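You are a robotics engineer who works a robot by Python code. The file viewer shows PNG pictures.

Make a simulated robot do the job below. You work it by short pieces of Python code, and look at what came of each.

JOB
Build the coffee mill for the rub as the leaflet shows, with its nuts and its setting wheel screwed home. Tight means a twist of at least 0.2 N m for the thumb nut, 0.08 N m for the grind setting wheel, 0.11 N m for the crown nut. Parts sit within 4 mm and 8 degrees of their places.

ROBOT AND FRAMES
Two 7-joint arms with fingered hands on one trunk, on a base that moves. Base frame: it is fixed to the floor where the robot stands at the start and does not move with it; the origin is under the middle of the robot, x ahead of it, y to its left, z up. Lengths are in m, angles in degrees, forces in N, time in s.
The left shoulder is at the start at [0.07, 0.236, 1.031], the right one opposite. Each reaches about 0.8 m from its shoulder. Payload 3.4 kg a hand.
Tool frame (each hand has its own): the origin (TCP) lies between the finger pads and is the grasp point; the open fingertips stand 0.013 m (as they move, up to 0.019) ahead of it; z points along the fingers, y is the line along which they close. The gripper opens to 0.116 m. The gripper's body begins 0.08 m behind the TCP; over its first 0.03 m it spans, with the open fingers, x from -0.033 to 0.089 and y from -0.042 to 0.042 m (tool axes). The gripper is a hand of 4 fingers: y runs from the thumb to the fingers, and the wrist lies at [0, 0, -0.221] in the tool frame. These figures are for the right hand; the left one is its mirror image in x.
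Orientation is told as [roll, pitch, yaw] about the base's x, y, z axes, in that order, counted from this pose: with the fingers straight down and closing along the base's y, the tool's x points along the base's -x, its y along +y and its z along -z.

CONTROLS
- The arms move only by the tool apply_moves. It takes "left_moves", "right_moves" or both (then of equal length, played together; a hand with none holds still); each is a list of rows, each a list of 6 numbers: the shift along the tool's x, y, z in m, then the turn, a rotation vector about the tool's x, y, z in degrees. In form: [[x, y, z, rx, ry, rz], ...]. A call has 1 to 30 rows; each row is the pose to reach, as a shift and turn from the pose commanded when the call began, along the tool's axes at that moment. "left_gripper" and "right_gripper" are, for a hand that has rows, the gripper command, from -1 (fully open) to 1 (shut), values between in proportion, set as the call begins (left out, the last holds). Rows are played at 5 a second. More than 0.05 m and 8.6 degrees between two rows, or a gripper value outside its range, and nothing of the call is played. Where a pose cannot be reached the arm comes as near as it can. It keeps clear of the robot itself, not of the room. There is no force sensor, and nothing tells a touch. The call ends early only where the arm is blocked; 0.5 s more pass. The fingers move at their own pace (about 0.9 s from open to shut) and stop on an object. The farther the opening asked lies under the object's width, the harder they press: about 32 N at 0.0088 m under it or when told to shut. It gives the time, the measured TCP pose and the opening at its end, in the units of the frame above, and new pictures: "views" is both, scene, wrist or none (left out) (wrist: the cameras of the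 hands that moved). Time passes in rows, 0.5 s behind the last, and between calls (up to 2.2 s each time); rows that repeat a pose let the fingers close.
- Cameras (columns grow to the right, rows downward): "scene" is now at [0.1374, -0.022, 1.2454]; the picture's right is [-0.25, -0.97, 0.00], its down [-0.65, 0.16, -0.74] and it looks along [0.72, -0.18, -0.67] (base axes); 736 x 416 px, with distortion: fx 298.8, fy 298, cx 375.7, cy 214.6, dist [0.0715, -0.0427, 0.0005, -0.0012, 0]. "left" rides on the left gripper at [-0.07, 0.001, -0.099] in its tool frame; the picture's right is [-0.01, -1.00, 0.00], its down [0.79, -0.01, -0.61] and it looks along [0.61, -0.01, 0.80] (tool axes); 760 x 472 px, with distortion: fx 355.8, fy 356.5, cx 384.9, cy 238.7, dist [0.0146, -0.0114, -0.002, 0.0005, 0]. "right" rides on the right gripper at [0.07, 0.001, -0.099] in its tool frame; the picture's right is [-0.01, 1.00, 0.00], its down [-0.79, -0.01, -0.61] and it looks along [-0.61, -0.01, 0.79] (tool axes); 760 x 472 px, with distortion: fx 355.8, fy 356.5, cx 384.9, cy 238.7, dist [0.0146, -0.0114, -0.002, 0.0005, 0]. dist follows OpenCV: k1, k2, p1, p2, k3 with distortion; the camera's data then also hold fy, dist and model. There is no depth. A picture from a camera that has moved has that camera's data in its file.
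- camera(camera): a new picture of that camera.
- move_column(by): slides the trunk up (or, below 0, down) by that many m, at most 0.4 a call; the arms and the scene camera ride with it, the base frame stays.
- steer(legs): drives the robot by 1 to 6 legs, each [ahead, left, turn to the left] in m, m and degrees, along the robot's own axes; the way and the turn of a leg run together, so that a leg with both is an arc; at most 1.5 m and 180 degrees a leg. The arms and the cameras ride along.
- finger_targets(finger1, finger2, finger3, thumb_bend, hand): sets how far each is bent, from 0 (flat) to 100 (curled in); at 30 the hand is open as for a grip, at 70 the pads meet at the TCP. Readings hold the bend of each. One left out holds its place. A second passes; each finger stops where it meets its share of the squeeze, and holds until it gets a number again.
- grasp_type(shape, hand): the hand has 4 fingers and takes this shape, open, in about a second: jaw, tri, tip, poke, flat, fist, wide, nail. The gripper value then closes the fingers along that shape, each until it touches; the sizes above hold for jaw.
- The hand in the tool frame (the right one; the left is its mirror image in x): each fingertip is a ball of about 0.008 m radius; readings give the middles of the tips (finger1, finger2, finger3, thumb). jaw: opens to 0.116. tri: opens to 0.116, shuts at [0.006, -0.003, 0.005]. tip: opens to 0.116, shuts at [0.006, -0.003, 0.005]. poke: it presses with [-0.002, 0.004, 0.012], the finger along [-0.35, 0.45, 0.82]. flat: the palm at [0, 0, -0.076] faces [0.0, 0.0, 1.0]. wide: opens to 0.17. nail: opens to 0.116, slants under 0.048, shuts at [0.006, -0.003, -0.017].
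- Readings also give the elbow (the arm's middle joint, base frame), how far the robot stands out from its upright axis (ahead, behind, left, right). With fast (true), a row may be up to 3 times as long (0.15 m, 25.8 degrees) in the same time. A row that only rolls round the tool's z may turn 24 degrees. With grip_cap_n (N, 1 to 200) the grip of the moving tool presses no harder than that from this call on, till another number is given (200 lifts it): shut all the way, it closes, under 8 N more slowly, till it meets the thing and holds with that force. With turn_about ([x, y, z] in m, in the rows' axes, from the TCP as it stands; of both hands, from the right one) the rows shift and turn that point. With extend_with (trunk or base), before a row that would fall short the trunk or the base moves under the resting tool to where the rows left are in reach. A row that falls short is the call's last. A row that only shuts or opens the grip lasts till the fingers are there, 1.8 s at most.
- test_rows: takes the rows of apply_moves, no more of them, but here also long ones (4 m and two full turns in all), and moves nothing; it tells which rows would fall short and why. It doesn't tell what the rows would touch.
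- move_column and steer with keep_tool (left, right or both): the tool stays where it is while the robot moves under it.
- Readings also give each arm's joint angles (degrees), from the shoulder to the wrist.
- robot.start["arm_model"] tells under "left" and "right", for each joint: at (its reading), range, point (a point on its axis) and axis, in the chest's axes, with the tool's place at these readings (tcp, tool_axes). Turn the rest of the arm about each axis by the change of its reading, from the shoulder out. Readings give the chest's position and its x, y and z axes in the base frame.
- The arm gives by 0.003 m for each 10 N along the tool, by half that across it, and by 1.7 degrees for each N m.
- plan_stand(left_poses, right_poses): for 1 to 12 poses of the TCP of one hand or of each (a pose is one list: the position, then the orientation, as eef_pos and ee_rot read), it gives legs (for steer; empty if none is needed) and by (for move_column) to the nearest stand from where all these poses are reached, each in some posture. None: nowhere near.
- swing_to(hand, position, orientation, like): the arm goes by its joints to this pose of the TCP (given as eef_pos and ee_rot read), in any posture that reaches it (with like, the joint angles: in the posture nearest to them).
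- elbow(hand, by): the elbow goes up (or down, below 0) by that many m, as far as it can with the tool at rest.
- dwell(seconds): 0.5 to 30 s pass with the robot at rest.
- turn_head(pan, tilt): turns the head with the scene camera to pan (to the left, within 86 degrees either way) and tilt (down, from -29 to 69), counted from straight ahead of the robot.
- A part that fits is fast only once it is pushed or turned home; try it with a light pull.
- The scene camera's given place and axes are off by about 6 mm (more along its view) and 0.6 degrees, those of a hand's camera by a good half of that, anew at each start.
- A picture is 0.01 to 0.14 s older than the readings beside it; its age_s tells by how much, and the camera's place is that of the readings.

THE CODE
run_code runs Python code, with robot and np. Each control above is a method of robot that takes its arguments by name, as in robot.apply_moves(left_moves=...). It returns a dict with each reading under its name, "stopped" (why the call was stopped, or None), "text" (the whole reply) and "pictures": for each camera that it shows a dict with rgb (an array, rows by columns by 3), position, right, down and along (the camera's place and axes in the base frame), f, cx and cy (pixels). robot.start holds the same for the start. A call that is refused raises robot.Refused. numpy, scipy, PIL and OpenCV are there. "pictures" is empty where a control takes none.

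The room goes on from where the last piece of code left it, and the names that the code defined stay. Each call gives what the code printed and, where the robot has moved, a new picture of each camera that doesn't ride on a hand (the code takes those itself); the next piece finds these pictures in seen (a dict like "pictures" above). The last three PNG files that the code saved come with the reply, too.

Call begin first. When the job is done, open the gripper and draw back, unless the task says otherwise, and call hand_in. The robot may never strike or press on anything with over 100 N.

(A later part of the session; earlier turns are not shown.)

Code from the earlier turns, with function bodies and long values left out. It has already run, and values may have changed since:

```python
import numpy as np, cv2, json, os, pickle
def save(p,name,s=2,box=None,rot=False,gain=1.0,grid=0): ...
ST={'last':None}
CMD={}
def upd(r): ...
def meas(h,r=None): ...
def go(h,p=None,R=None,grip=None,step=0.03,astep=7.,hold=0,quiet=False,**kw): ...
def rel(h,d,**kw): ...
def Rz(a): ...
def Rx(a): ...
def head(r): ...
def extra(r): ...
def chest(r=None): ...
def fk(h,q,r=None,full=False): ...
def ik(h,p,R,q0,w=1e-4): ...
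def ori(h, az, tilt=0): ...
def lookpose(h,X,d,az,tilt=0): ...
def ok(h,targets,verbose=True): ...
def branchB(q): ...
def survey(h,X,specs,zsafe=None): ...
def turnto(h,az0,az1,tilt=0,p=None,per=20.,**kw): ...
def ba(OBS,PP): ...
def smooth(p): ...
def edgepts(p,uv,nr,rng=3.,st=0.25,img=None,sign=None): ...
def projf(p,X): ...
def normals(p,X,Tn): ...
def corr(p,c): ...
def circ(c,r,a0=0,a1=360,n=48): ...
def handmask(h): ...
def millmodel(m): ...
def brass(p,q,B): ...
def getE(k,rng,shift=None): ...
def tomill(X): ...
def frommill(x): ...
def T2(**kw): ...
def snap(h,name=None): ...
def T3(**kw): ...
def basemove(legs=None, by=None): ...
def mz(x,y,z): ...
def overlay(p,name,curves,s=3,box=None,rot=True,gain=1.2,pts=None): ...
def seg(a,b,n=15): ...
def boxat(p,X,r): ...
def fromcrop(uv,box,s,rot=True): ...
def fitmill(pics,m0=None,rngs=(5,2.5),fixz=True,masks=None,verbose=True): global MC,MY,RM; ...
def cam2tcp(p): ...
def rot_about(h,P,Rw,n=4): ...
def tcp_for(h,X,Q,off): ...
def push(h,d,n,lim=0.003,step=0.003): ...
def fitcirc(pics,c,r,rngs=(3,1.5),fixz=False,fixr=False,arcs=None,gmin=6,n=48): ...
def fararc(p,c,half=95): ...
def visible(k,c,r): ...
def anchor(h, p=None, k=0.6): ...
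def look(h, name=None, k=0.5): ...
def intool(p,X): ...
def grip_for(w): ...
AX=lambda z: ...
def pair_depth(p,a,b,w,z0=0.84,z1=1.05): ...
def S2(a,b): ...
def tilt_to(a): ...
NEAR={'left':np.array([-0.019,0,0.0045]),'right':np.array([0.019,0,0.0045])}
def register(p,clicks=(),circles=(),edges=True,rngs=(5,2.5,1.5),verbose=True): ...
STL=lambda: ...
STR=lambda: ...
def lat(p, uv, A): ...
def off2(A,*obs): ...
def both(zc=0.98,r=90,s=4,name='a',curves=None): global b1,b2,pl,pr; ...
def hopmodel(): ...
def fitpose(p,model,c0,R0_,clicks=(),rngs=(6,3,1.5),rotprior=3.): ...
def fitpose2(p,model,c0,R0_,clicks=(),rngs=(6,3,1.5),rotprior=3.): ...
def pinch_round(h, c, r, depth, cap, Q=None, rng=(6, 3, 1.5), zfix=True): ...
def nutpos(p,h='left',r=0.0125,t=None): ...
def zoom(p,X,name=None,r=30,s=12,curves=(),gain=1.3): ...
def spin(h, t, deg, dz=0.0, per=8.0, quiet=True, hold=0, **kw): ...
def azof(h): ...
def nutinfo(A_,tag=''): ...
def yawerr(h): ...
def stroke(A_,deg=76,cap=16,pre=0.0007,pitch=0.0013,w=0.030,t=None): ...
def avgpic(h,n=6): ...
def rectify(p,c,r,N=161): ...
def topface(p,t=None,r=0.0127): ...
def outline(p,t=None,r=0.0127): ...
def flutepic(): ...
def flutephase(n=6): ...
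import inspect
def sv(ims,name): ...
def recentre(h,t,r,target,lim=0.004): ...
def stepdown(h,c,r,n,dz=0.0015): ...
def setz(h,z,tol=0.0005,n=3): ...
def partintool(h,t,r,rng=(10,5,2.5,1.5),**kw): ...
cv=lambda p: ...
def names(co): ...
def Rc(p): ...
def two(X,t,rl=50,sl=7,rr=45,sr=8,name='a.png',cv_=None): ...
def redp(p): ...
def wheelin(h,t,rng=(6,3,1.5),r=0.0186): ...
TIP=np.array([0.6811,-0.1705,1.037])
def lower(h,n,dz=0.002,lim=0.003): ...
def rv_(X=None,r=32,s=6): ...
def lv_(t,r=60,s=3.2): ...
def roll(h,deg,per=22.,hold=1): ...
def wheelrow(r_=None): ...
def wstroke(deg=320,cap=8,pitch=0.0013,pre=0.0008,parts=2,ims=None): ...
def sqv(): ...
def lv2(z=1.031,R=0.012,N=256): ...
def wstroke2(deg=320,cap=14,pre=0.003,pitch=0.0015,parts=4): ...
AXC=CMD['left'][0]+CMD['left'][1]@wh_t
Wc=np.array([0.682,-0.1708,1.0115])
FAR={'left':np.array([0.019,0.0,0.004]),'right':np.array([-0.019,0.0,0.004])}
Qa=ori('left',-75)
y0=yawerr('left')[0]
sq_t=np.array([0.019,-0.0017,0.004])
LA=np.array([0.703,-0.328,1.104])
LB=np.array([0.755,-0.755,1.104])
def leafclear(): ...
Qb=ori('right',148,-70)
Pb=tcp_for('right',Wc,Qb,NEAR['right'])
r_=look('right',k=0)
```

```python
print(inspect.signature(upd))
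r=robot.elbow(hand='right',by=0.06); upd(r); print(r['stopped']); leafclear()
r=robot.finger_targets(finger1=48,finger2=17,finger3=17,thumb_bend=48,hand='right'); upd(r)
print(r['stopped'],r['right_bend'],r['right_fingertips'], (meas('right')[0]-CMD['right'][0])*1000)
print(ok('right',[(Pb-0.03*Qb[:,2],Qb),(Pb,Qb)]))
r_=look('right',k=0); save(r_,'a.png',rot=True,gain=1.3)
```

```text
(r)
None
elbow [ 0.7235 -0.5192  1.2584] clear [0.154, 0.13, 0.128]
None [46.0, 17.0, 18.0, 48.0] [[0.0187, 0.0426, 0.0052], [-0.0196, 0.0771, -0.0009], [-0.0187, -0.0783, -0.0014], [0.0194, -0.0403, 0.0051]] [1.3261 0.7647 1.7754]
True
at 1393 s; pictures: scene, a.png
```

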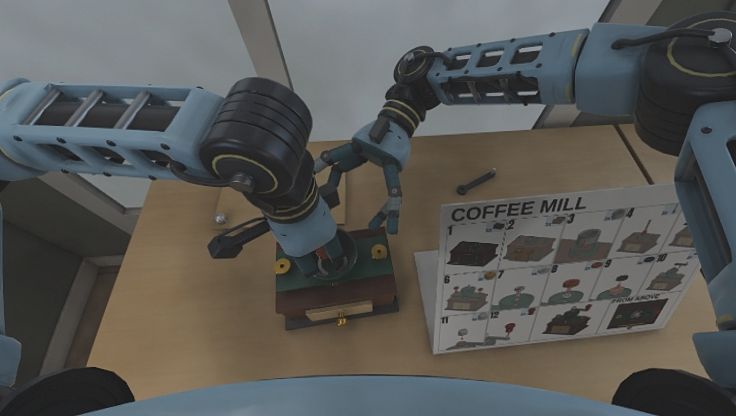

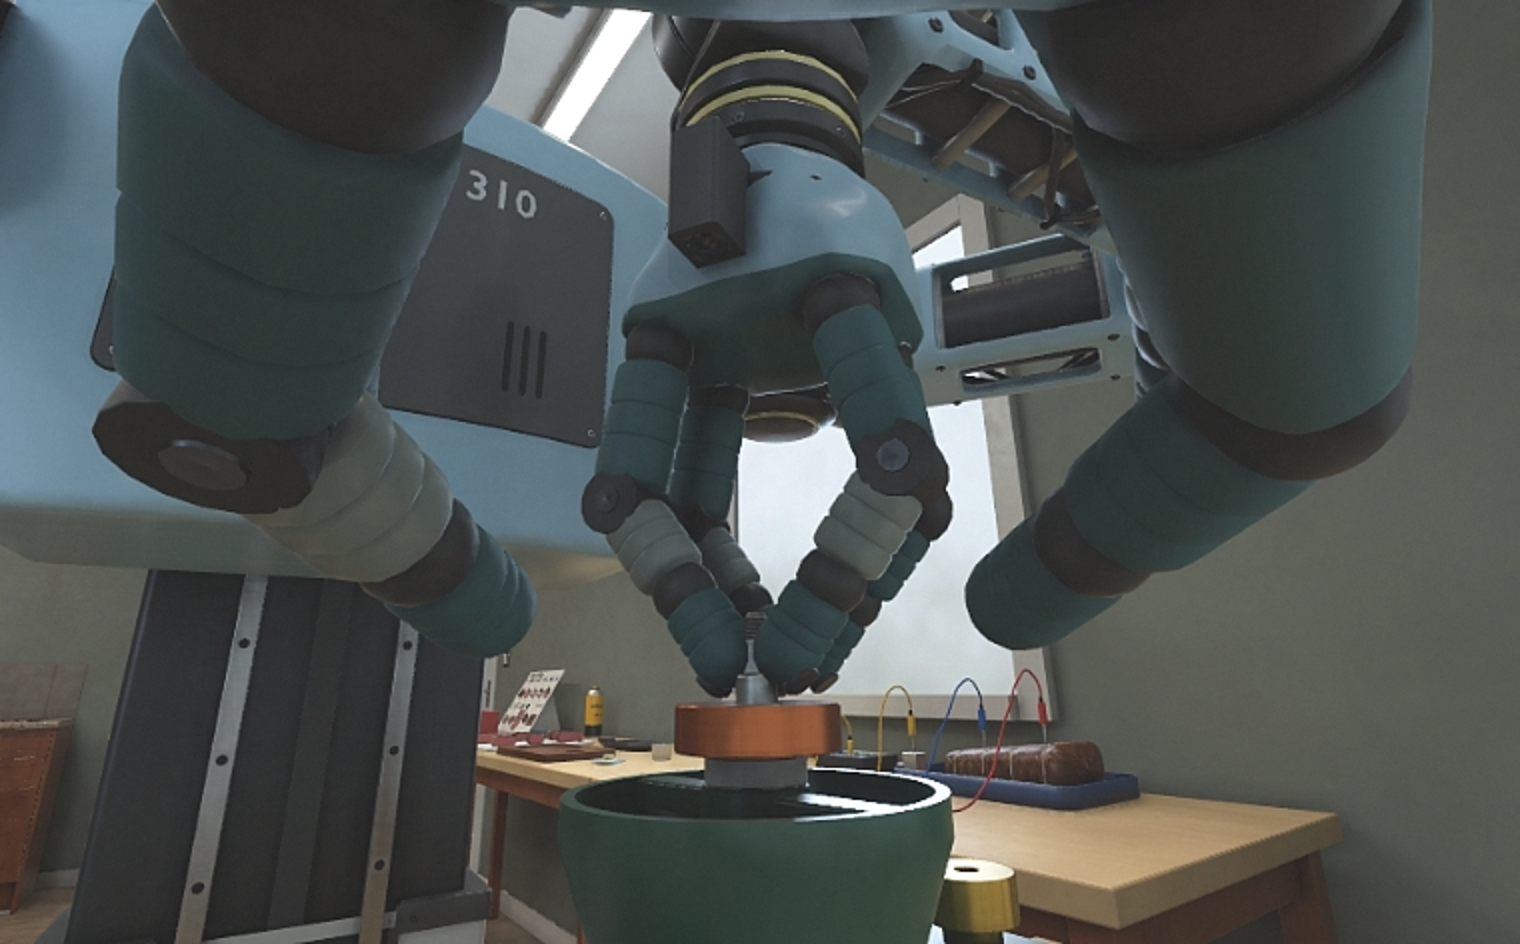

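```python
def wheel_side(r_):
    a=r_['rgb'].astype(float); m_=(a[...,0]>1.35*a[...,1])&(a[...,0]>1.5*a[...,2])&(a[...,0]>45)
    from scipy import ndimage as ndi
    uv=projf(r_,Wc[None])[0]; lab,n=ndi.label(ndi.binary_opening(m_,iterations=1)); k=lab[int(uv[1]),int(uv[0])]
    ys,xs=np.nonzero(lab==k); return xs.min(),xs.max(),ys.min(),ys.max()
go('right',Pb-0.025*Qb[:,2],Qb,step=0.008,hold=2); leafclear(); print(ST['last']['right_bend'])
r_=look('right',k=0); print(wheel_side(r_))
sv([zoom(r_,Wc,r=130,s=4,gain=1.5,curves=[circ(Wc+[0,0,0.005],0.0187)[0],circ(Wc-[0,0,0.005],0.0187)[0]])[0]],'a.png')
p=look('left',k=0); save(p,'b.png',rot=True)
```

```text
t=1394.3 right pos=[ 0.699  -0.1819  1.0396] rot=[0.7, -70.1, 147.4] err_mm=[-1.   0.1  0.2] erot=[-0.1  0.2  0.1] w=0.0655 bend=[48.0, 17.0, 18.0, 48.0] J=[96.8, 13.9, -121.5, 81.6, -3.6, 76.6, -25.3] stop=None
elbow [ 0.725  -0.5222  1.2551] clear [0.151, 0.117, 0.126]
[48.0, 17.0, 18.0, 48.0]
(np.int64(327), np.int64(426), np.int64(128), np.int64(161))
at 1394 s; pictures: scene, a.png, b.png
```

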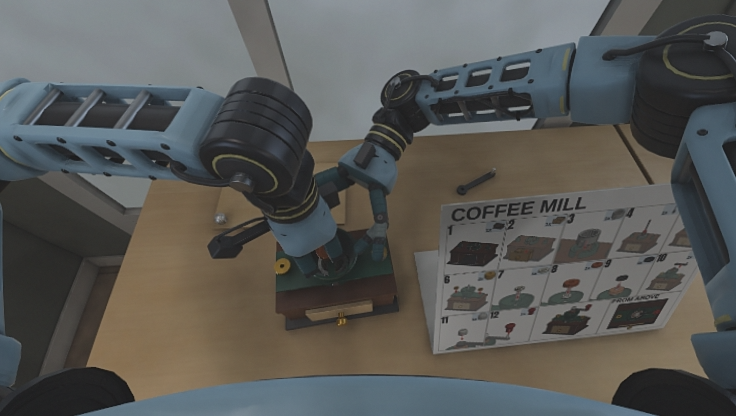

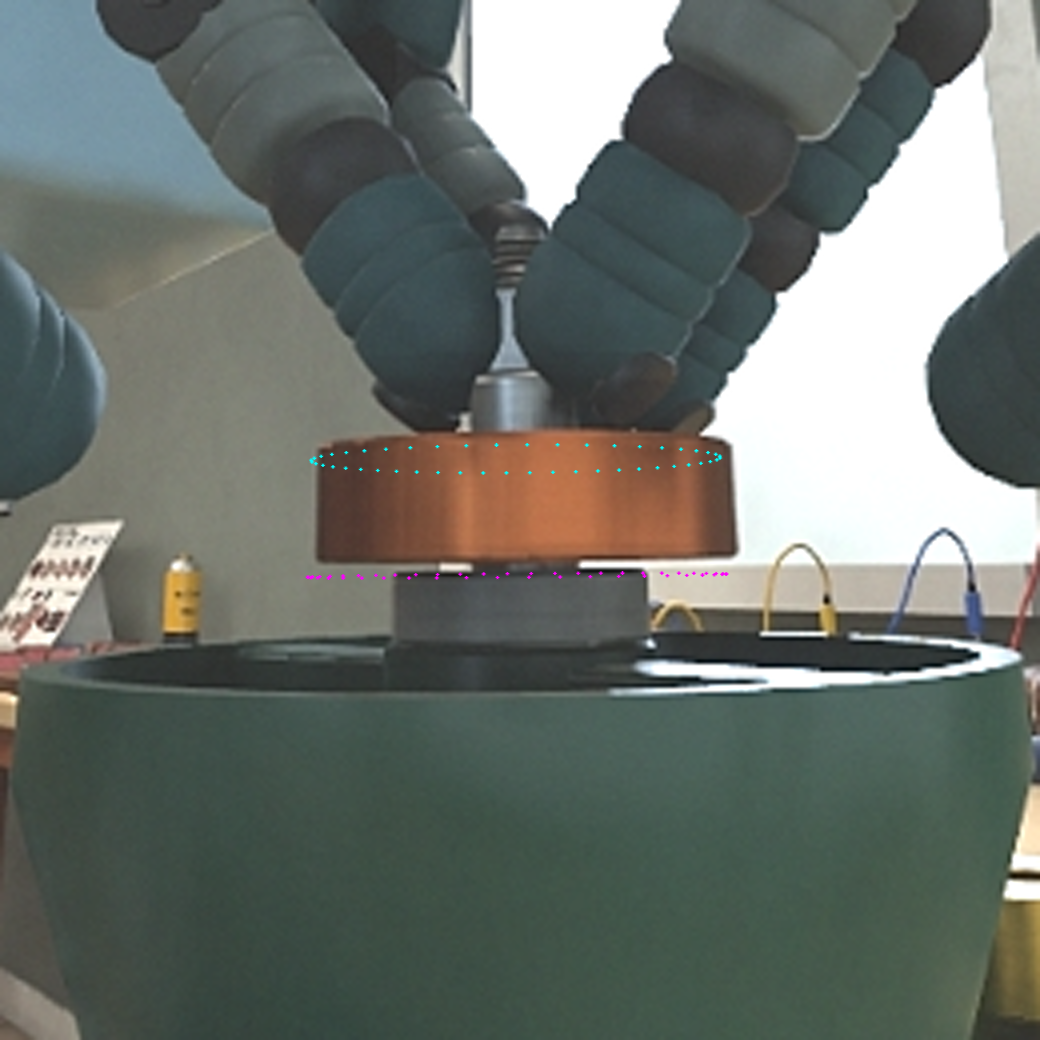

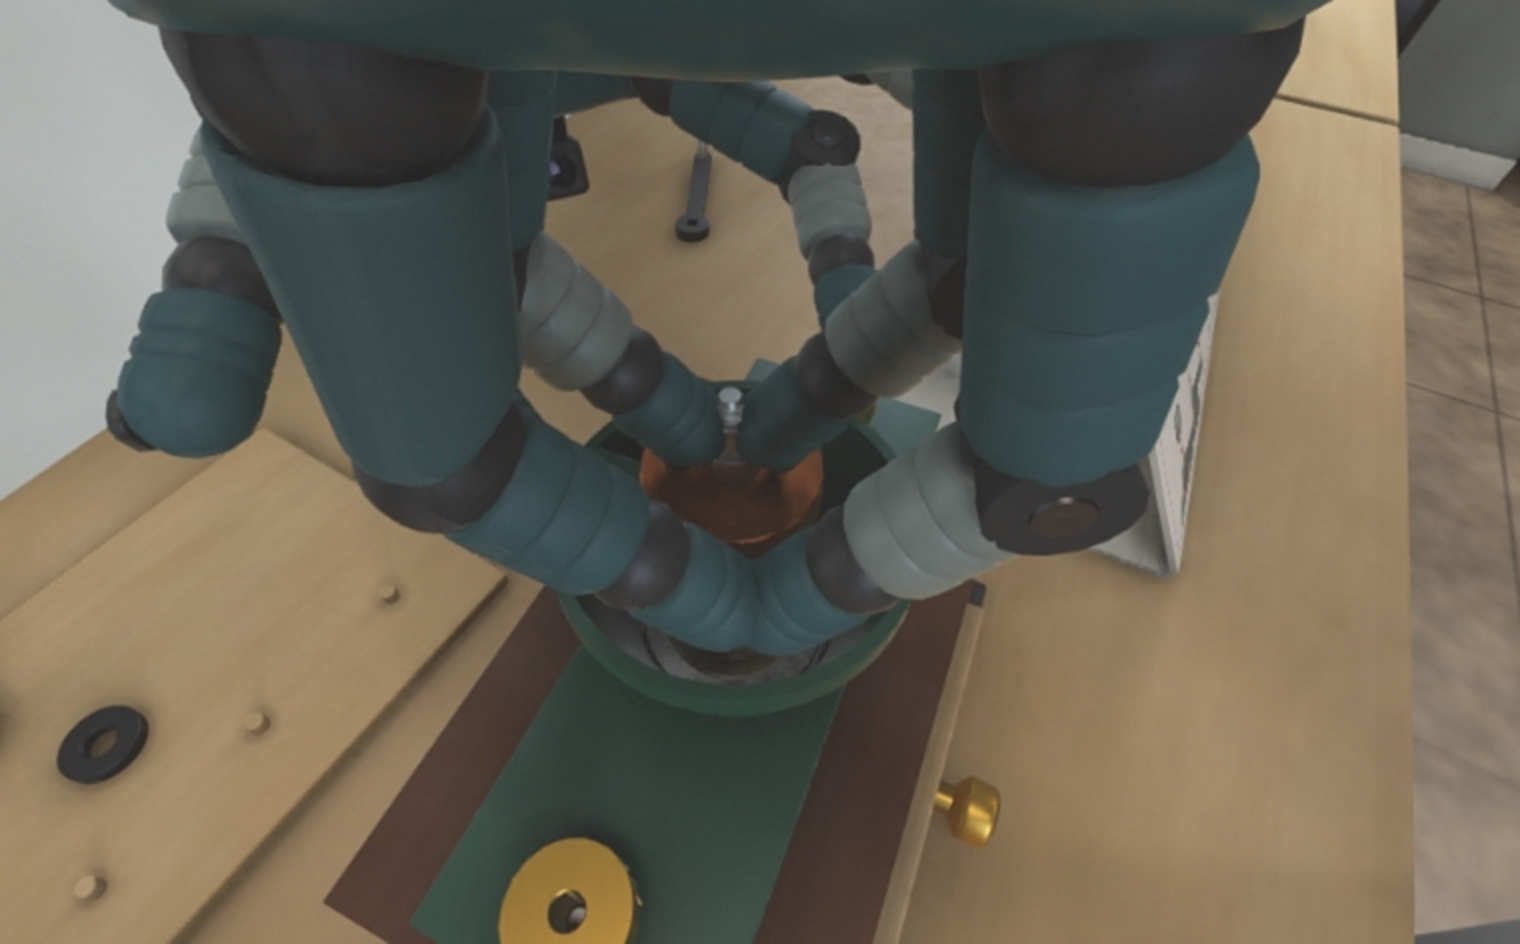

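```python
Pb2=Pb+np.array([0,0,0.0012])+Qb@np.array([0,-0.0009,0])
go('right',Pb2,Qb,step=0.006,hold=2); leafclear(); print(ST['last']['right_bend'],ST['last']['right_fingertips'],(meas('left')[0]-CMD['left'][0])*1000)
r=robot.finger_targets(finger1=55,thumb_bend=55,hand='right'); upd(r); print(r['right_bend'],r['right_fingertips'])
r_=look('right',k=0); print(wheel_side(r_))
p=look('left',k=0)
sv([zoom(r_,Wc,r=130,s=3,gain=1.5,curves=[circ(Wc+[0,0,0.006],0.019)[0],circ(Wc-[0,0,0.004],0.019)[0]])[0],zoom(p,Wc,r=130,s=3)[0]],'a.png')
```

```text
t=1395.8 right pos=[ 0.6802 -0.1679  1.033 ] rot=[0.7, -70.1, 147.4] err_mm=[-0.4  0.9  0.9] erot=[-0.1  0.2  0.1] w=0.0655 bend=[48.0, 17.0, 18.0, 48.0] J=[96.1, 13.1, -121.2, 84.9, -3.9, 72.3, -24.9] stop=None
elbow [ 0.7253 -0.5141  1.2513] clear [0.147, 0.109, 0.128]
[48.0, 17.0, 18.0, 48.0] [[0.0191, 0.041, 0.0052], [-0.0196, 0.0771, -0.0009], [-0.0187, -0.0783, -0.0014], [0.0194, -0.0403, 0.0051]] [ 0.8634 -1.2153  0.8382]
[55.0, 17.0, 18.0, 55.0] [[0.0198, 0.0292, 0.0048], [-0.0196, 0.0771, -0.0009], [-0.0187, -0.0783, -0.0014], [0.0196, -0.0299, 0.0053]]
(np.int64(326), np.int64(427), np.int64(160), np.int64(199))
at 1397 s; pictures: scene, a.png
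```

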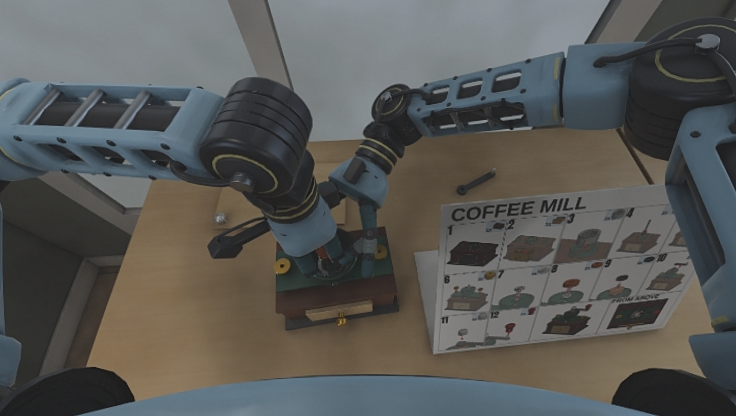

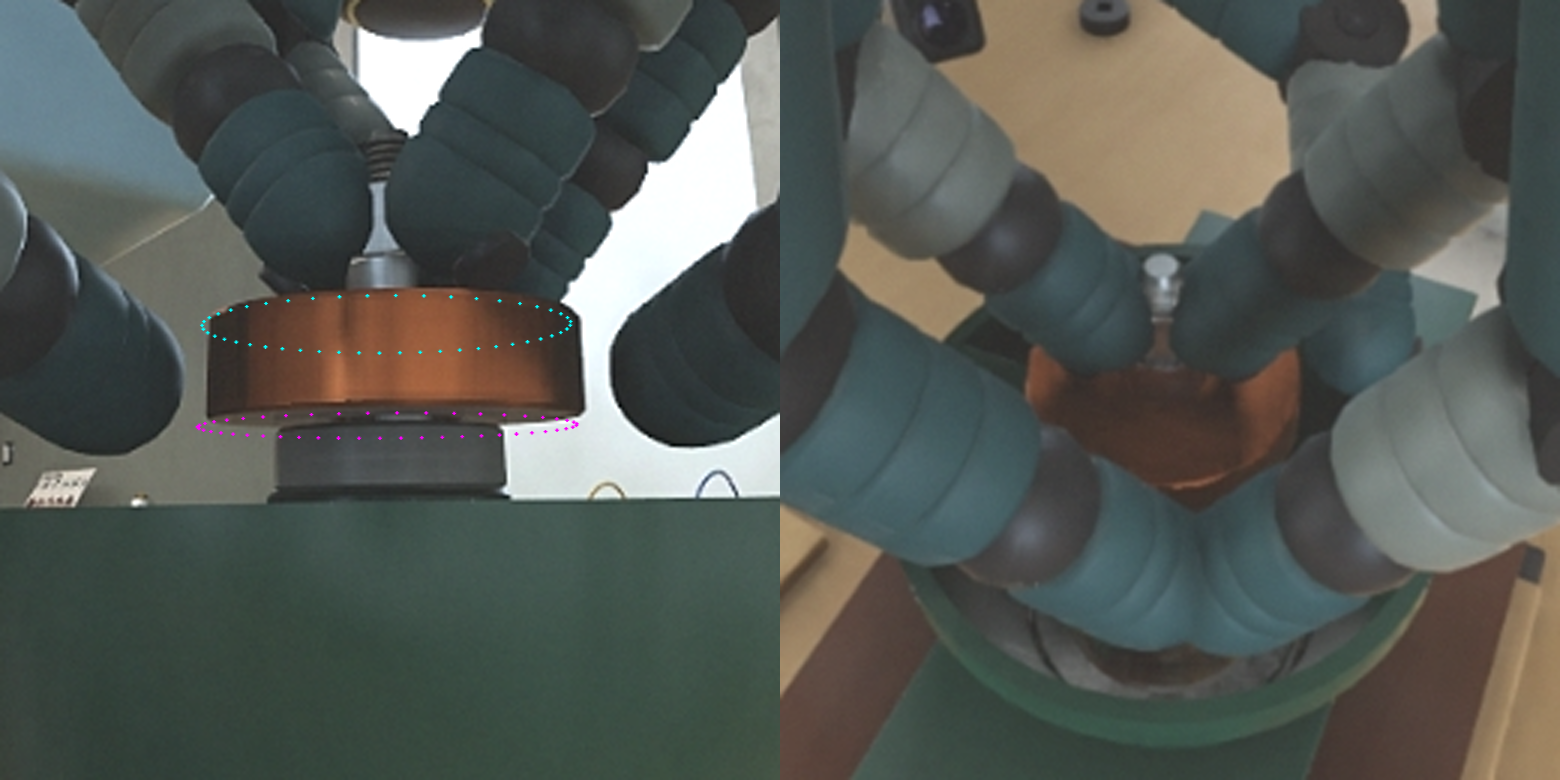

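```python
def Bclose():
    r=robot.finger_targets(finger1=75,thumb_bend=75,hand='right'); upd(r); return r['right_fingertips']
def Bopen():
    r=robot.finger_targets(finger1=54,thumb_bend=54,hand='right'); upd(r); return r['right_fingertips']
def bview(r=75,s=3):
    r_=avgpic('right',3); return zoom(r_,Wc+[0,0,0.004],r=r,s=s,gain=1.7)[0]
ims=[bview()]
print(Bclose(),(meas('right')[0]-CMD['right'][0])*1000); ims.append(bview())
print(ok('left',[(CMD['left'][0],Rz(38)@CMD['left'][1])]), ST['last'].get("left joints allow a turn about the tool's z of"))
y0=yawerr('left')[0]
spin('left',sq_t,20,per=5,hold=1,quiet=False); y1=yawerr('left')[0]; ims.append(bview())
spin('left',sq_t,18,per=5,hold=1,quiet=False); y2=yawerr('left')[0]; ims.append(bview())
print(y0,y1,y2,ST['last']['left_fingertips'],ST['last']['right_fingertips'])
sv(ims,'a.png')
```

```text
[[0.0186, 0.0267, 0.0061], [-0.0196, 0.0771, -0.0009], [-0.0187, -0.0783, -0.0014], [0.018, -0.0189, 0.0073]] [0.2479 2.834  1.0067]
True None
t=1399.1 left pos=[ 0.6664 -0.1626  1.0333] rot=[0.6, 0.1, 142.6] err_mm=[ 0.6 -2.5  1.1] erot=[-0.5  0.3 -0.4] w=0.0 bend=[71.0, 71.0, 69.0, 72.0] J=[88.1, 38.6, -84.5, 138.0, -87.8, 93.5, 151.8] stop=None
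t=1400.7 left pos=[ 0.6635 -0.1684  1.0335] rot=[0.4, 0.1, 160.6] err_mm=[ 0.  -2.8  1.3] erot=[-0.4  0.  -0.4] w=0.0 bend=[71.0, 71.0, 69.0, 72.0] J=[88.2, 36.9, -84.7, 137.6, -88.0, 93.6, 171.1] stop=None
-0.2969845571049218 -0.4156837137639099 -0.4081564924456633 [[-0.0187, 0.0061, 0.0046], [0.0191, 0.0062, 0.0036], [0.0191, -0.0098, 0.0031], [-0.0176, -0.0025, 0.0027]] [[0.0186, 0.0267, 0.0061], [-0.0196, 0.0771, -0.0009], [-0.0187, -0.0783, -0.0014], [0.0177, -0.0202, 0.008]]
at 1401 s; pictures: scene, a.png
```

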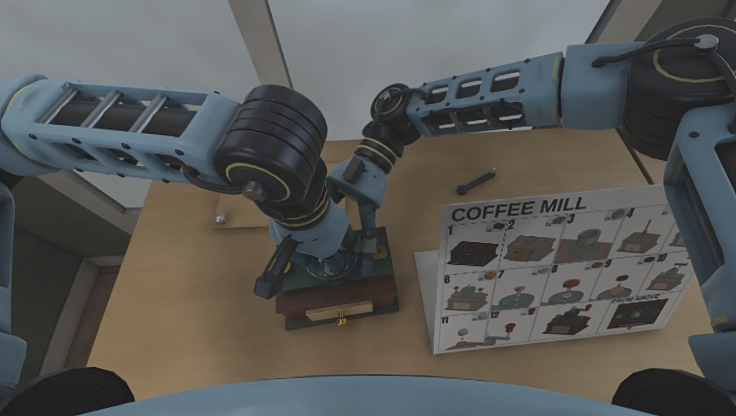

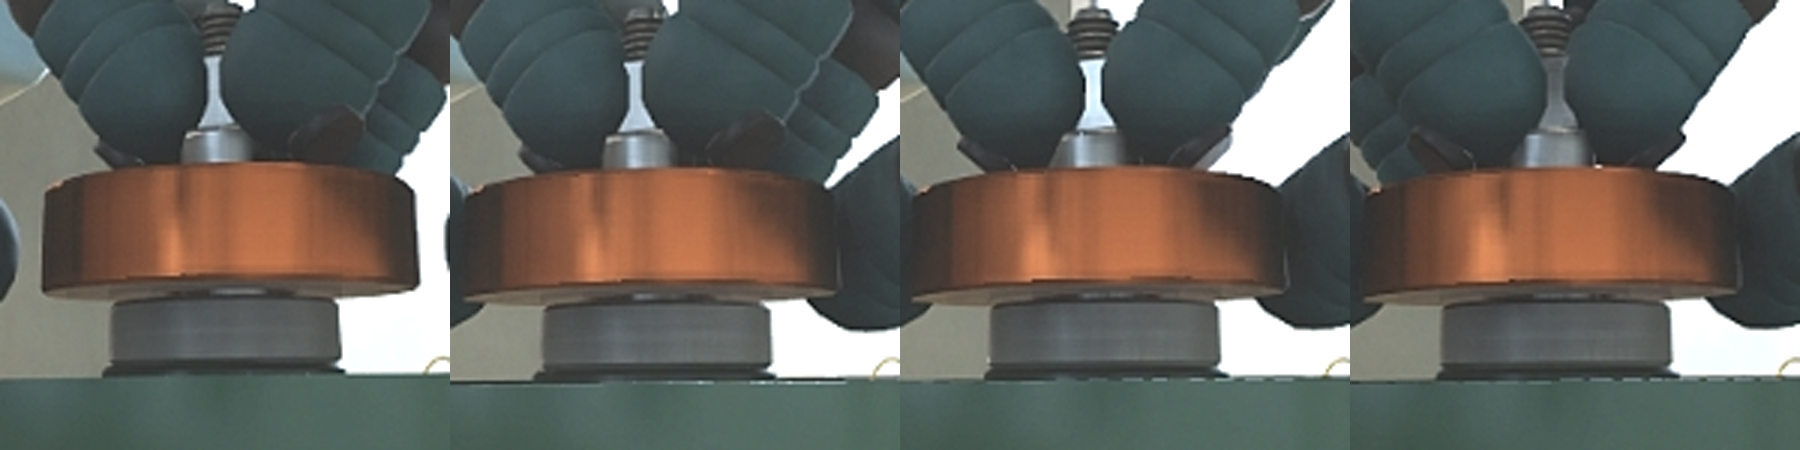

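```python
def Bclose(f=72,th=62):
    r=robot.finger_targets(finger1=f,thumb_bend=th,hand='right'); upd(r); return r['right_fingertips']
def aview():
    p=look('left',k=0); return zoom(p,p['T']+p['TQ']@sq_t,r=25,s=6,gain=1.6)[0]
def ratchet(ims,ims2):
    Bopen(); yf=yawerr('left')[0]
    spin('left',sq_t,-38,hold=1); ims.append(bview(50,3)); ims2.append(aview())
    ft=Bclose(); eb=(meas('right')[0]-CMD['right'][0])*1000
    spin('left',sq_t,38,per=5,hold=1); y2=yawerr('left')[0]; ims.append(bview(50,3)); ims2.append(aview())
    print('free before',round(yf,2),'held',round(y2,2),'B',ft[0][1],ft[3][1],eb.round(1),'A',[f[1] for f in ST['last']['left_fingertips']],((meas('left')[0]-CMD['left'][0])*1000).round(1))
ims=[];ims2=[]
for k in range(3): ratchet(ims,ims2)
sv([np.vstack([a,b]) for a,b in zip(ims,ims2)],'a.png')
```

```text
free before 0.11 held -0.71 B 0.0263 -0.0204 [0.3 1.7 0.4] A [0.0061, 0.0062, -0.0098, -0.0025] [ 0.6 -0.5  1.4]
free before -0.1 held -0.07 B 0.0285 -0.0196 [0.5 2.9 0.9] A [0.0061, 0.0026, -0.0032, -0.0025] [-5.1  2.6  1.4]
free before -0.01 held -0.19 B 0.0272 -0.02 [ 0.4  3.2 -0.7] A [0.0061, 0.0028, -0.0023, -0.0025] [-5.9  2.8  0.9]
at 1420 s; pictures: scene, a.png
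```

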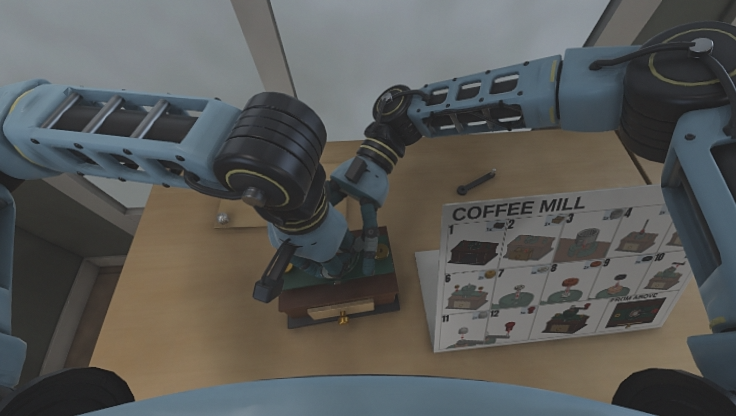

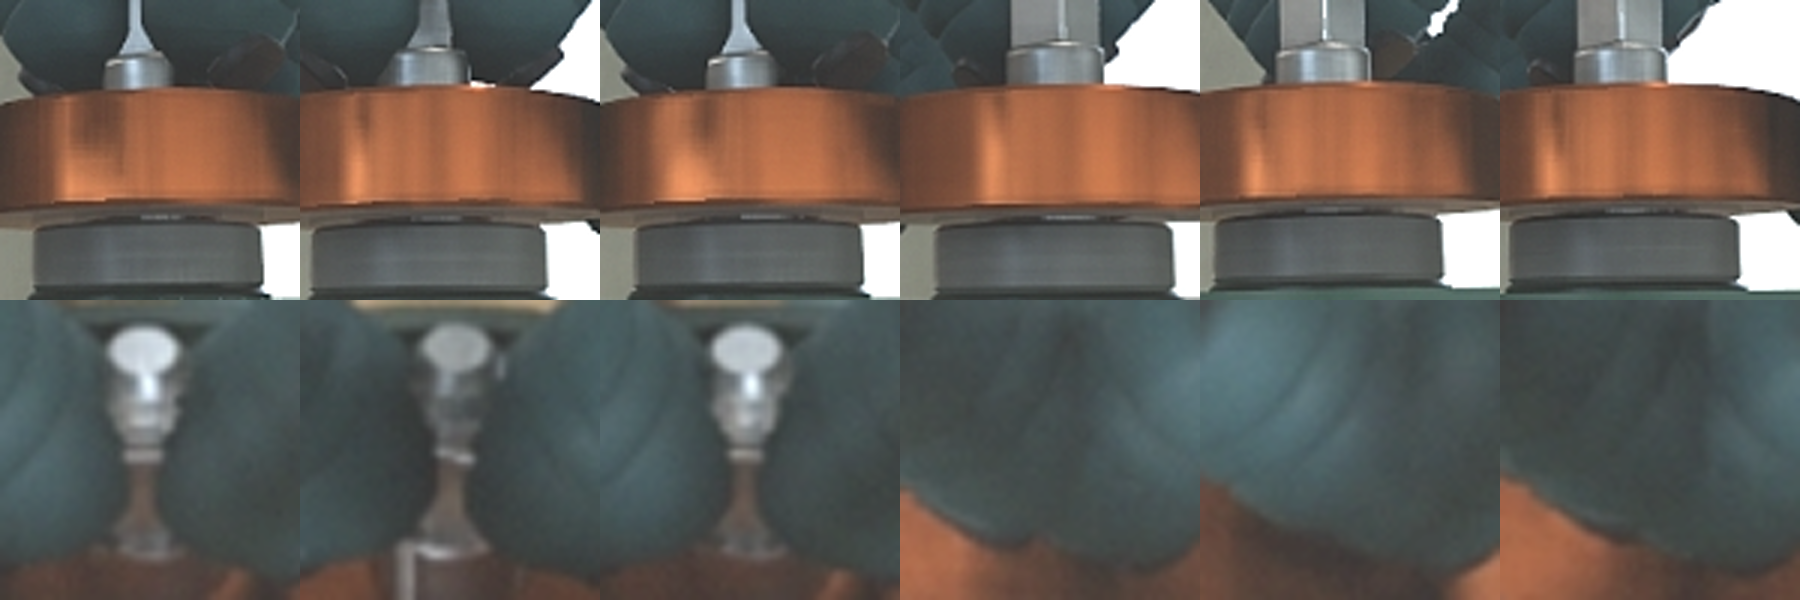

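```python
go('left',grip=grip_for(0.024),hold=3); print(ST['last']['left_fingertips'])
print(Bopen(),(meas('right')[0]-CMD['right'][0])*1000)
p=look('left',k=0); r_=avgpic('right',4)
sv([zoom(r_,Wc,r=110,s=3.5 if 0 else 4,gain=1.6,curves=[circ(Wc+[0,0,0.006],0.019)[0]])[0],zoom(p,p['T']+p['TQ']@sq_t,r=55,s=8,gain=1.5)[0]],'a.png')
```

```text
t=1422.2 left pos=[ 0.6641 -0.1655  1.0339] rot=[0.2, 0.3, 160.8] err_mm=[0.6 0.1 1.7] erot=[-0.3 -0.2 -0.2] w=0.0237 bend=[62.0, 62.0, 62.0, 62.0] J=[87.8, 37.3, -84.9, 137.9, -88.8, 93.6, 171.2] stop=None
[[-0.0189, 0.0203, 0.005], [0.0192, 0.0202, 0.0047], [0.0191, -0.021, 0.0048], [-0.0179, -0.0204, 0.0059]]
[[0.0188, 0.0327, 0.0053], [-0.0196, 0.0771, -0.0009], [-0.0187, -0.0783, -0.0014], [0.0183, -0.0324, 0.0051]] [0.2479 1.834  0.2067]
at 1424 s; pictures: scene, a.png
```

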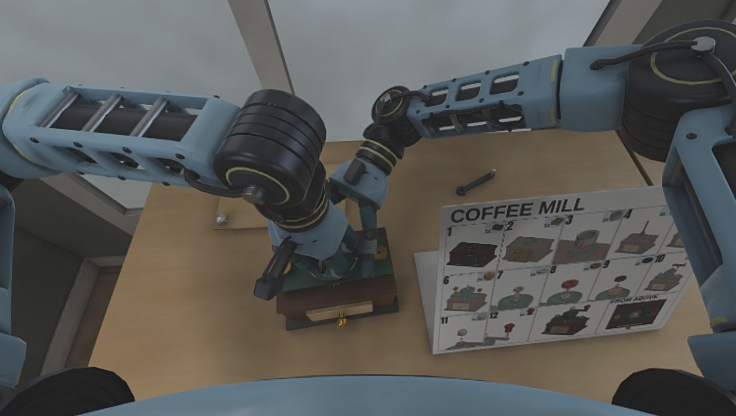

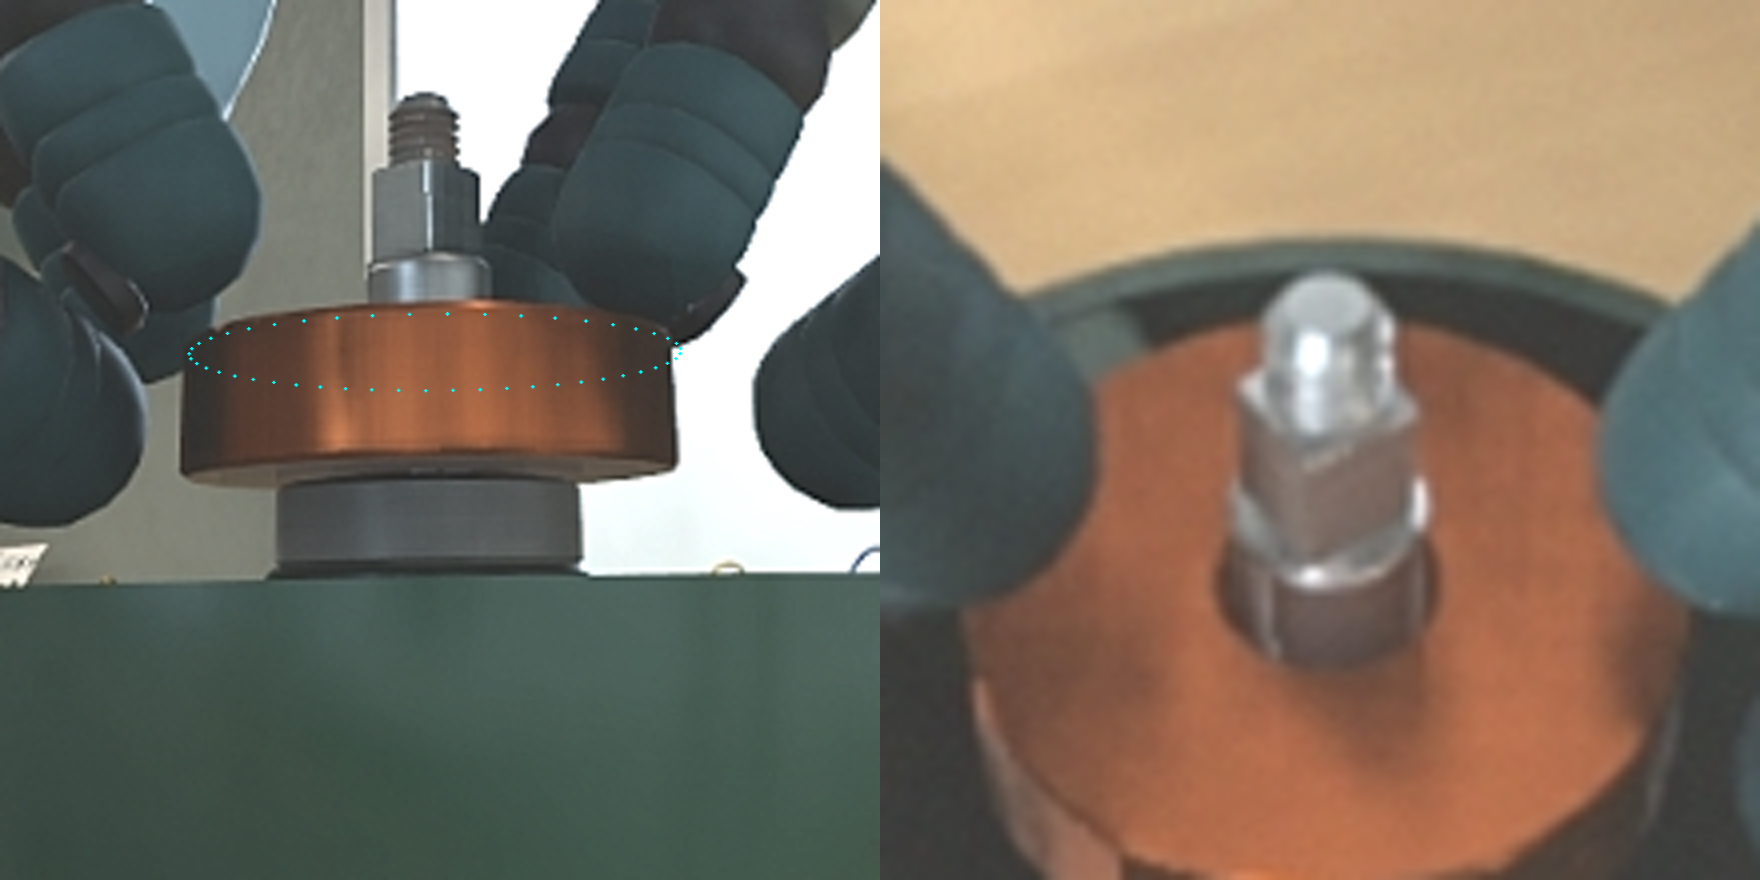

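```python
sq_t=np.array([0.019,-0.0012,0.004])
go('right',Pb2-0.03*Qb[:,2],Qb,step=0.008,quiet=True)
spin('left',sq_t,-62,hold=2)
ims=[aview()]
p=look('left',k=0); r_=avgpic('right',3)
sv([zoom(r_,Wc+[0,0,0.01],r=70,s=5,gain=1.6)[0],zoom(p,p['T']+p['TQ']@sq_t,r=44,s=8,gain=1.5)[0]],'a.png'); print(azof('left'),(meas('left')[0]-CMD['left'][0])*1000)
```

```text
-80.0608090542644 [-0.9903 -1.212   0.6382]
at 1427 s; pictures: scene, a.png
```

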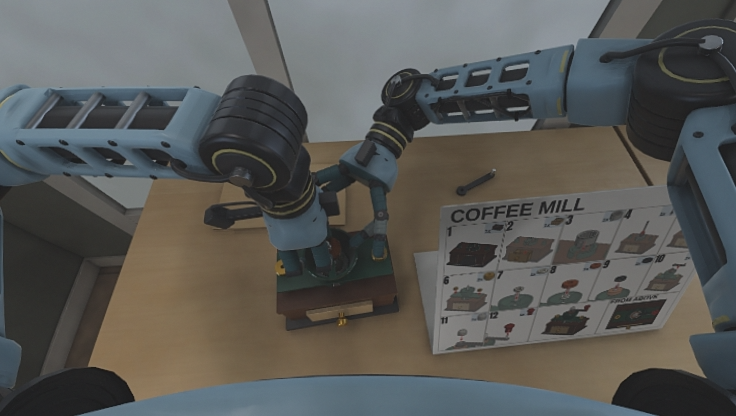

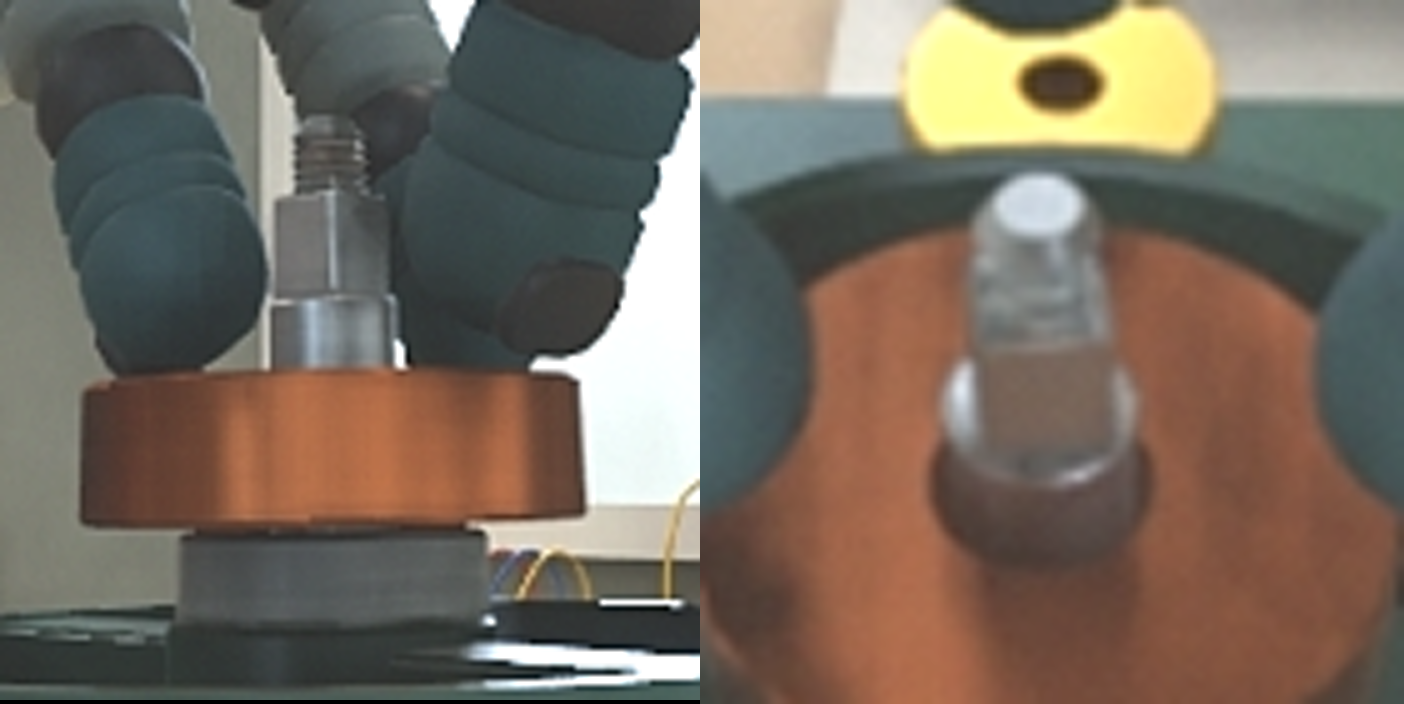

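```python
rel('left',CMD['left'][1]@np.array([0,-0.0010,0]),hold=1,quiet=True)
go('left',grip=1,hold=4,grip_cap_n=200); ft=ST['last']['left_fingertips']; print(ft)
sq_t=np.array([0.019,-0.0008,0.004])
spin('left',sq_t,24,hold=1,quiet=False)
go('right',Pb2+Qb@np.array([0,-0.0005,0]),Qb,step=0.008,hold=1)
def yawavg(n=3):
    v=[]
    for i in range(n):
        go('left',hold=1,quiet=True); v.append(yawerr('left')[0])
    return round(float(np.mean(v)),2),((meas('left')[0]-CMD['left'][0])*1000).round(1)
print('free',yawavg()); ims=[bview(50,3)]; ims2=[aview()]
print(Bclose(70,61),(meas('right')[0]-CMD['right'][0])*1000)
print('clamped',yawavg())
for k in range(2):
    spin('left',sq_t,10,per=3.4,hold=1); print('turned',yawavg(),[f[1] for f in ST['last']['left_fingertips']]); ims.append(bview(50,3)); ims2.append(aview())
sv([np.vstack([a,b]) for a,b in zip(ims,ims2)],'a.png')
```

```text
t=1430.3 left pos=[ 0.6776 -0.1531  1.0331] rot=[0.4, 0.5, 99.2] err_mm=[-1.1 -1.2  0.9] erot=[-0.6  0.3  0.2] w=0.0 bend=[71.0, 70.0, 69.0, 71.0] J=[86.2, 41.3, -83.6, 136.9, -89.0, 94.2, 104.4] stop=None
[[-0.0188, 0.0048, 0.0035], [0.019, 0.0084, 0.0043], [0.0195, -0.01, 0.0047], [-0.0175, -0.0064, 0.0041]]
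t=1431.7 left pos=[ 0.6728 -0.157   1.0329] rot=[0.2, 0.4, 123.0] err_mm=[ 1.4 -1.9  0.7] erot=[-0.4 -0.1 -0. ] w=0.0 bend=[72.0, 70.0, 70.0, 72.0] J=[87.4, 40.3, -84.4, 137.8, -88.7, 93.7, 130.2] stop=None
t=1433.0 right pos=[ 0.6806 -0.1682  1.0319] rot=[0.8, -70.2, 147.3] err_mm=[-0.2  0.2 -0.2] erot=[-0.1  0.3  0.1] w=0.0486 bend=[54.0, 17.0, 18.0, 54.0] J=[95.0, 13.1, -120.5, 84.3, -5.0, 72.5, -24.5] stop=None
free (-0.06, array([ 1.4, -1.9,  0.7]))
[[0.0192, 0.0258, 0.0094], [-0.0196, 0.0771, -0.0009], [-0.0187, -0.0783, -0.0014], [0.0185, -0.021, 0.0049]] [0.283  1.2099 0.4067]
clamped (-0.31, array([ 0.2, -1.1,  0.8]))
turned (-0.21, array([ 0.4, -0.7,  0.9])) [0.0048, 0.0073, -0.0082, -0.0053]
turned (-0.25, array([ 1.5, -1.2,  2.3])) [0.0048, 0.0073, -0.0082, -0.0053]
at 1442 s; pictures: scene, a.png
```

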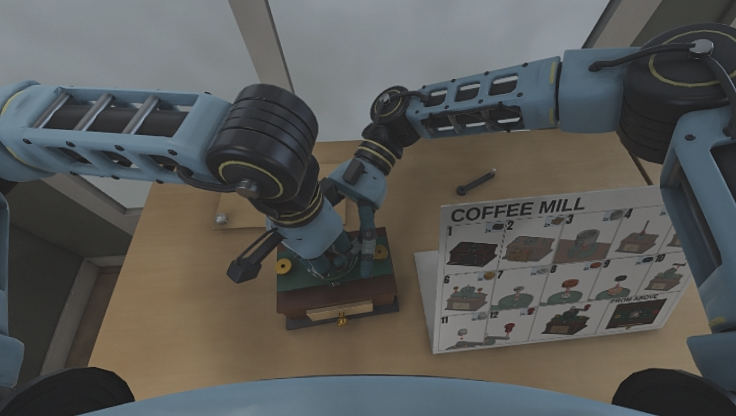

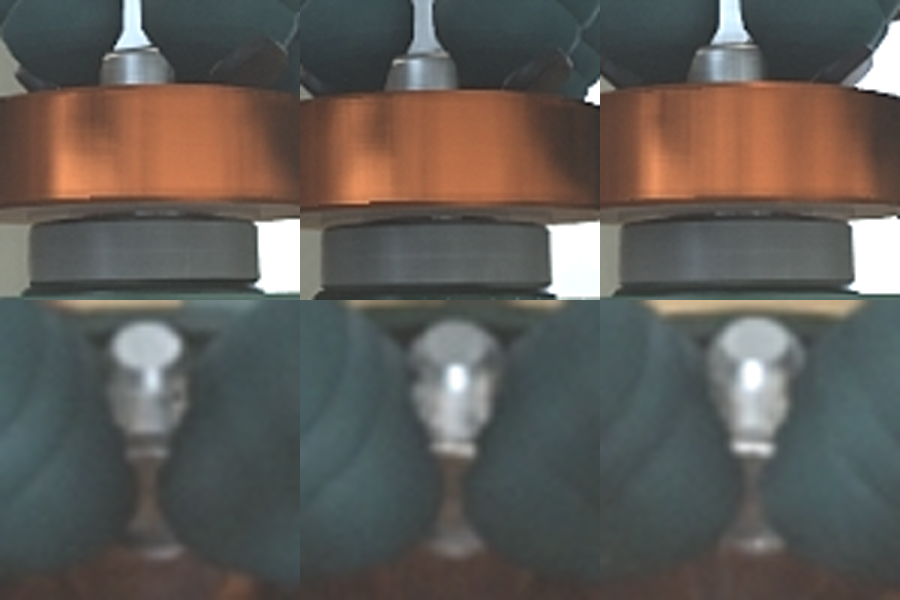

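```python
print(ST['last']['right_fingertips'])
ims=[bview(70,4)]; ims2=[aview()]
for k in range(2):
    spin('left',sq_t,9,per=3,hold=1); print('turned',yawavg(2),[f[1] for f in ST['last']['left_fingertips']],ST['last']['right_fingertips'][0],ST['last']['right_fingertips'][3]); ims.append(bview(70,4)); ims2.append(aview())
sv(ims,'a.png'); sv(ims2,'b.png')
```

```text
[[0.0188, 0.026, 0.0095], [-0.0196, 0.0771, -0.0009], [-0.0187, -0.0783, -0.0014], [0.0189, -0.0203, 0.004]]
turned (-0.29, array([ 0.8, -2.4,  1. ])) [0.0048, 0.0073, -0.0082, -0.0053] [0.0196, 0.0252, 0.0095] [0.0189, -0.0203, 0.004]
turned (-0.47, array([ 0.2, -2.1,  1.6])) [0.0048, 0.0067, -0.0082, -0.0053] [0.0196, 0.0252, 0.0095] [0.0189, -0.0203, 0.004]
at 1447 s; pictures: scene, a.png, b.png
```

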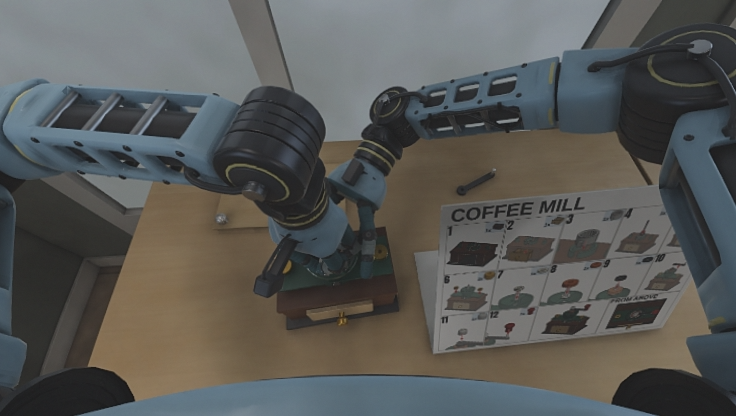

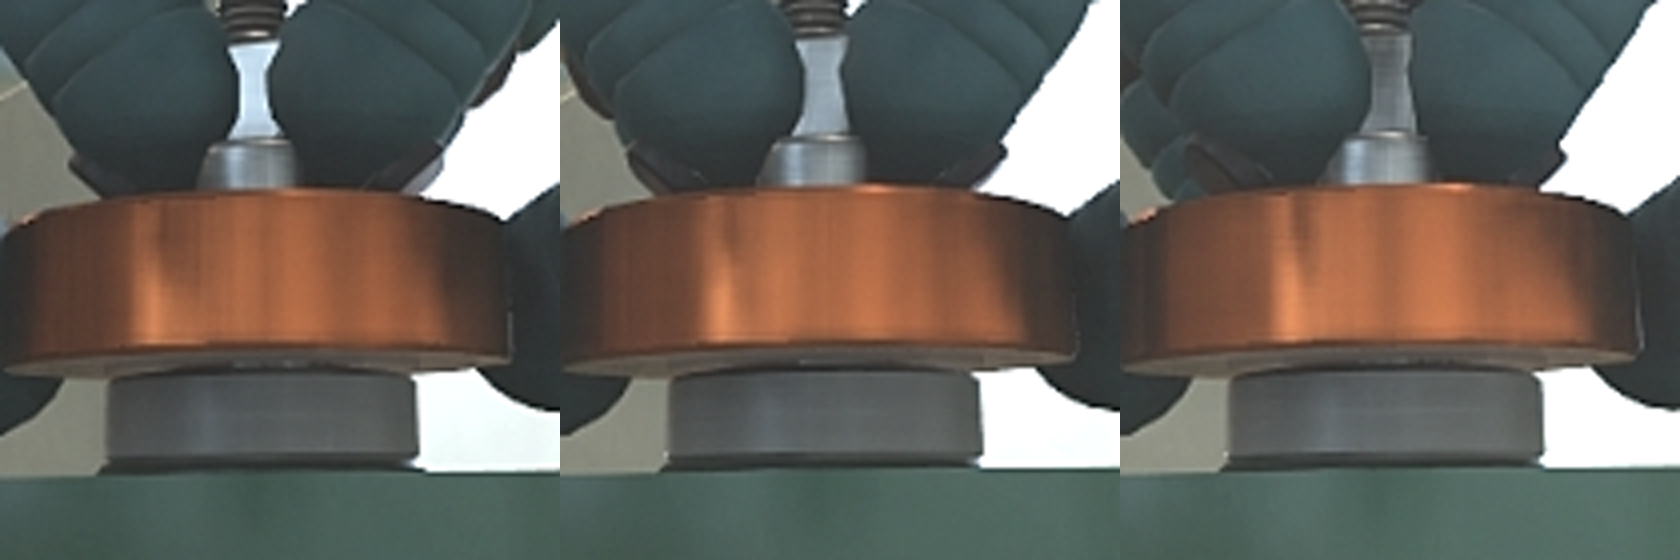

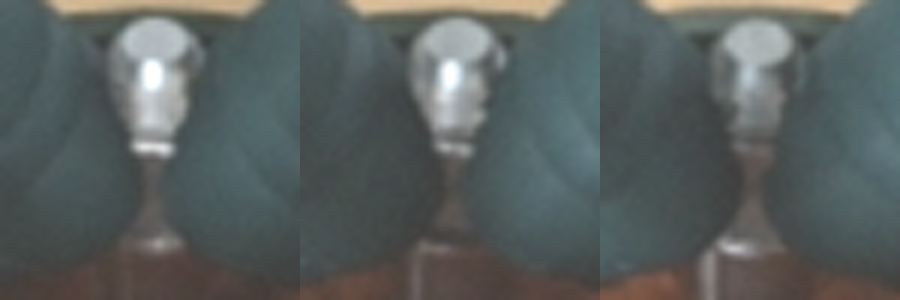

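```python
def cycle(steps=(13,13,12),f=70,th=59):
    Bopen(); spin('left',sq_t,-38,hold=1)
    go('left',grip=grip_for(0.016),hold=2,quiet=True)
    p=look('left',k=0); ims2=[zoom(p,p['T']+p['TQ']@sq_t,r=33,s=6,gain=1.5)[0]]; ims=[bview(66,3)]
    go('left',grip=1,hold=3,grip_cap_n=200,quiet=True)
    print('free',yawavg(2))
    ft=Bclose(f,th); print(ft[0],ft[3],((meas('right')[0]-CMD['right'][0])*1000).round(1))
    print('clamped',yawavg(2))
    for d_ in steps:
        spin('left',sq_t,d_,per=3.4,hold=1); ya=yawavg(2); L=ST['last']
        print('turned',ya,[f_[1] for f_ in L['left_fingertips']],L['right_fingertips'][0],L['right_fingertips'][3])
        p=look('left',k=0); ims2.append(zoom(p,p['T']+p['TQ']@sq_t,r=33,s=6,gain=1.7)[0]); ims.append(bview(66,3))
        if L['left_fingertips'][1][1]-L['left_fingertips'][2][1]<0.010:
            print('popped'); go('left',grip=grip_for(0.024),hold=2,quiet=True); break
    sv([np.vstack([a,b]) for a,b in zip(ims,ims2)],'a.png')
cycle()
```

```text
free (-0.04, array([-0.3, -0.8,  2.1]))
[0.0195, 0.0248, 0.0095] [0.0183, -0.0239, 0.003] [-0.8  0.3  0.6]
clamped (-0.06, array([ 0.1, -1.1,  1.4]))
turned (-0.2, array([ 0.7, -1.2,  0.9])) [0.0054, 0.0092, -0.0081, -0.0036] [0.0195, 0.0248, 0.0095] [0.0183, -0.0239, 0.003]
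turned (-0.06, array([ 1.3, -1. ,  0.9])) [0.0054, 0.0092, -0.0081, -0.0036] [0.0191, 0.0236, 0.0083] [0.0181, -0.0228, 0.0038]
turned (-0.15, array([ 1.3, -0.4,  0.6])) [0.0054, 0.0092, -0.0081, -0.0036] [0.0192, 0.0247, 0.0089] [0.0178, -0.0239, 0.0032]
at 1463 s; pictures: scene, a.png
```

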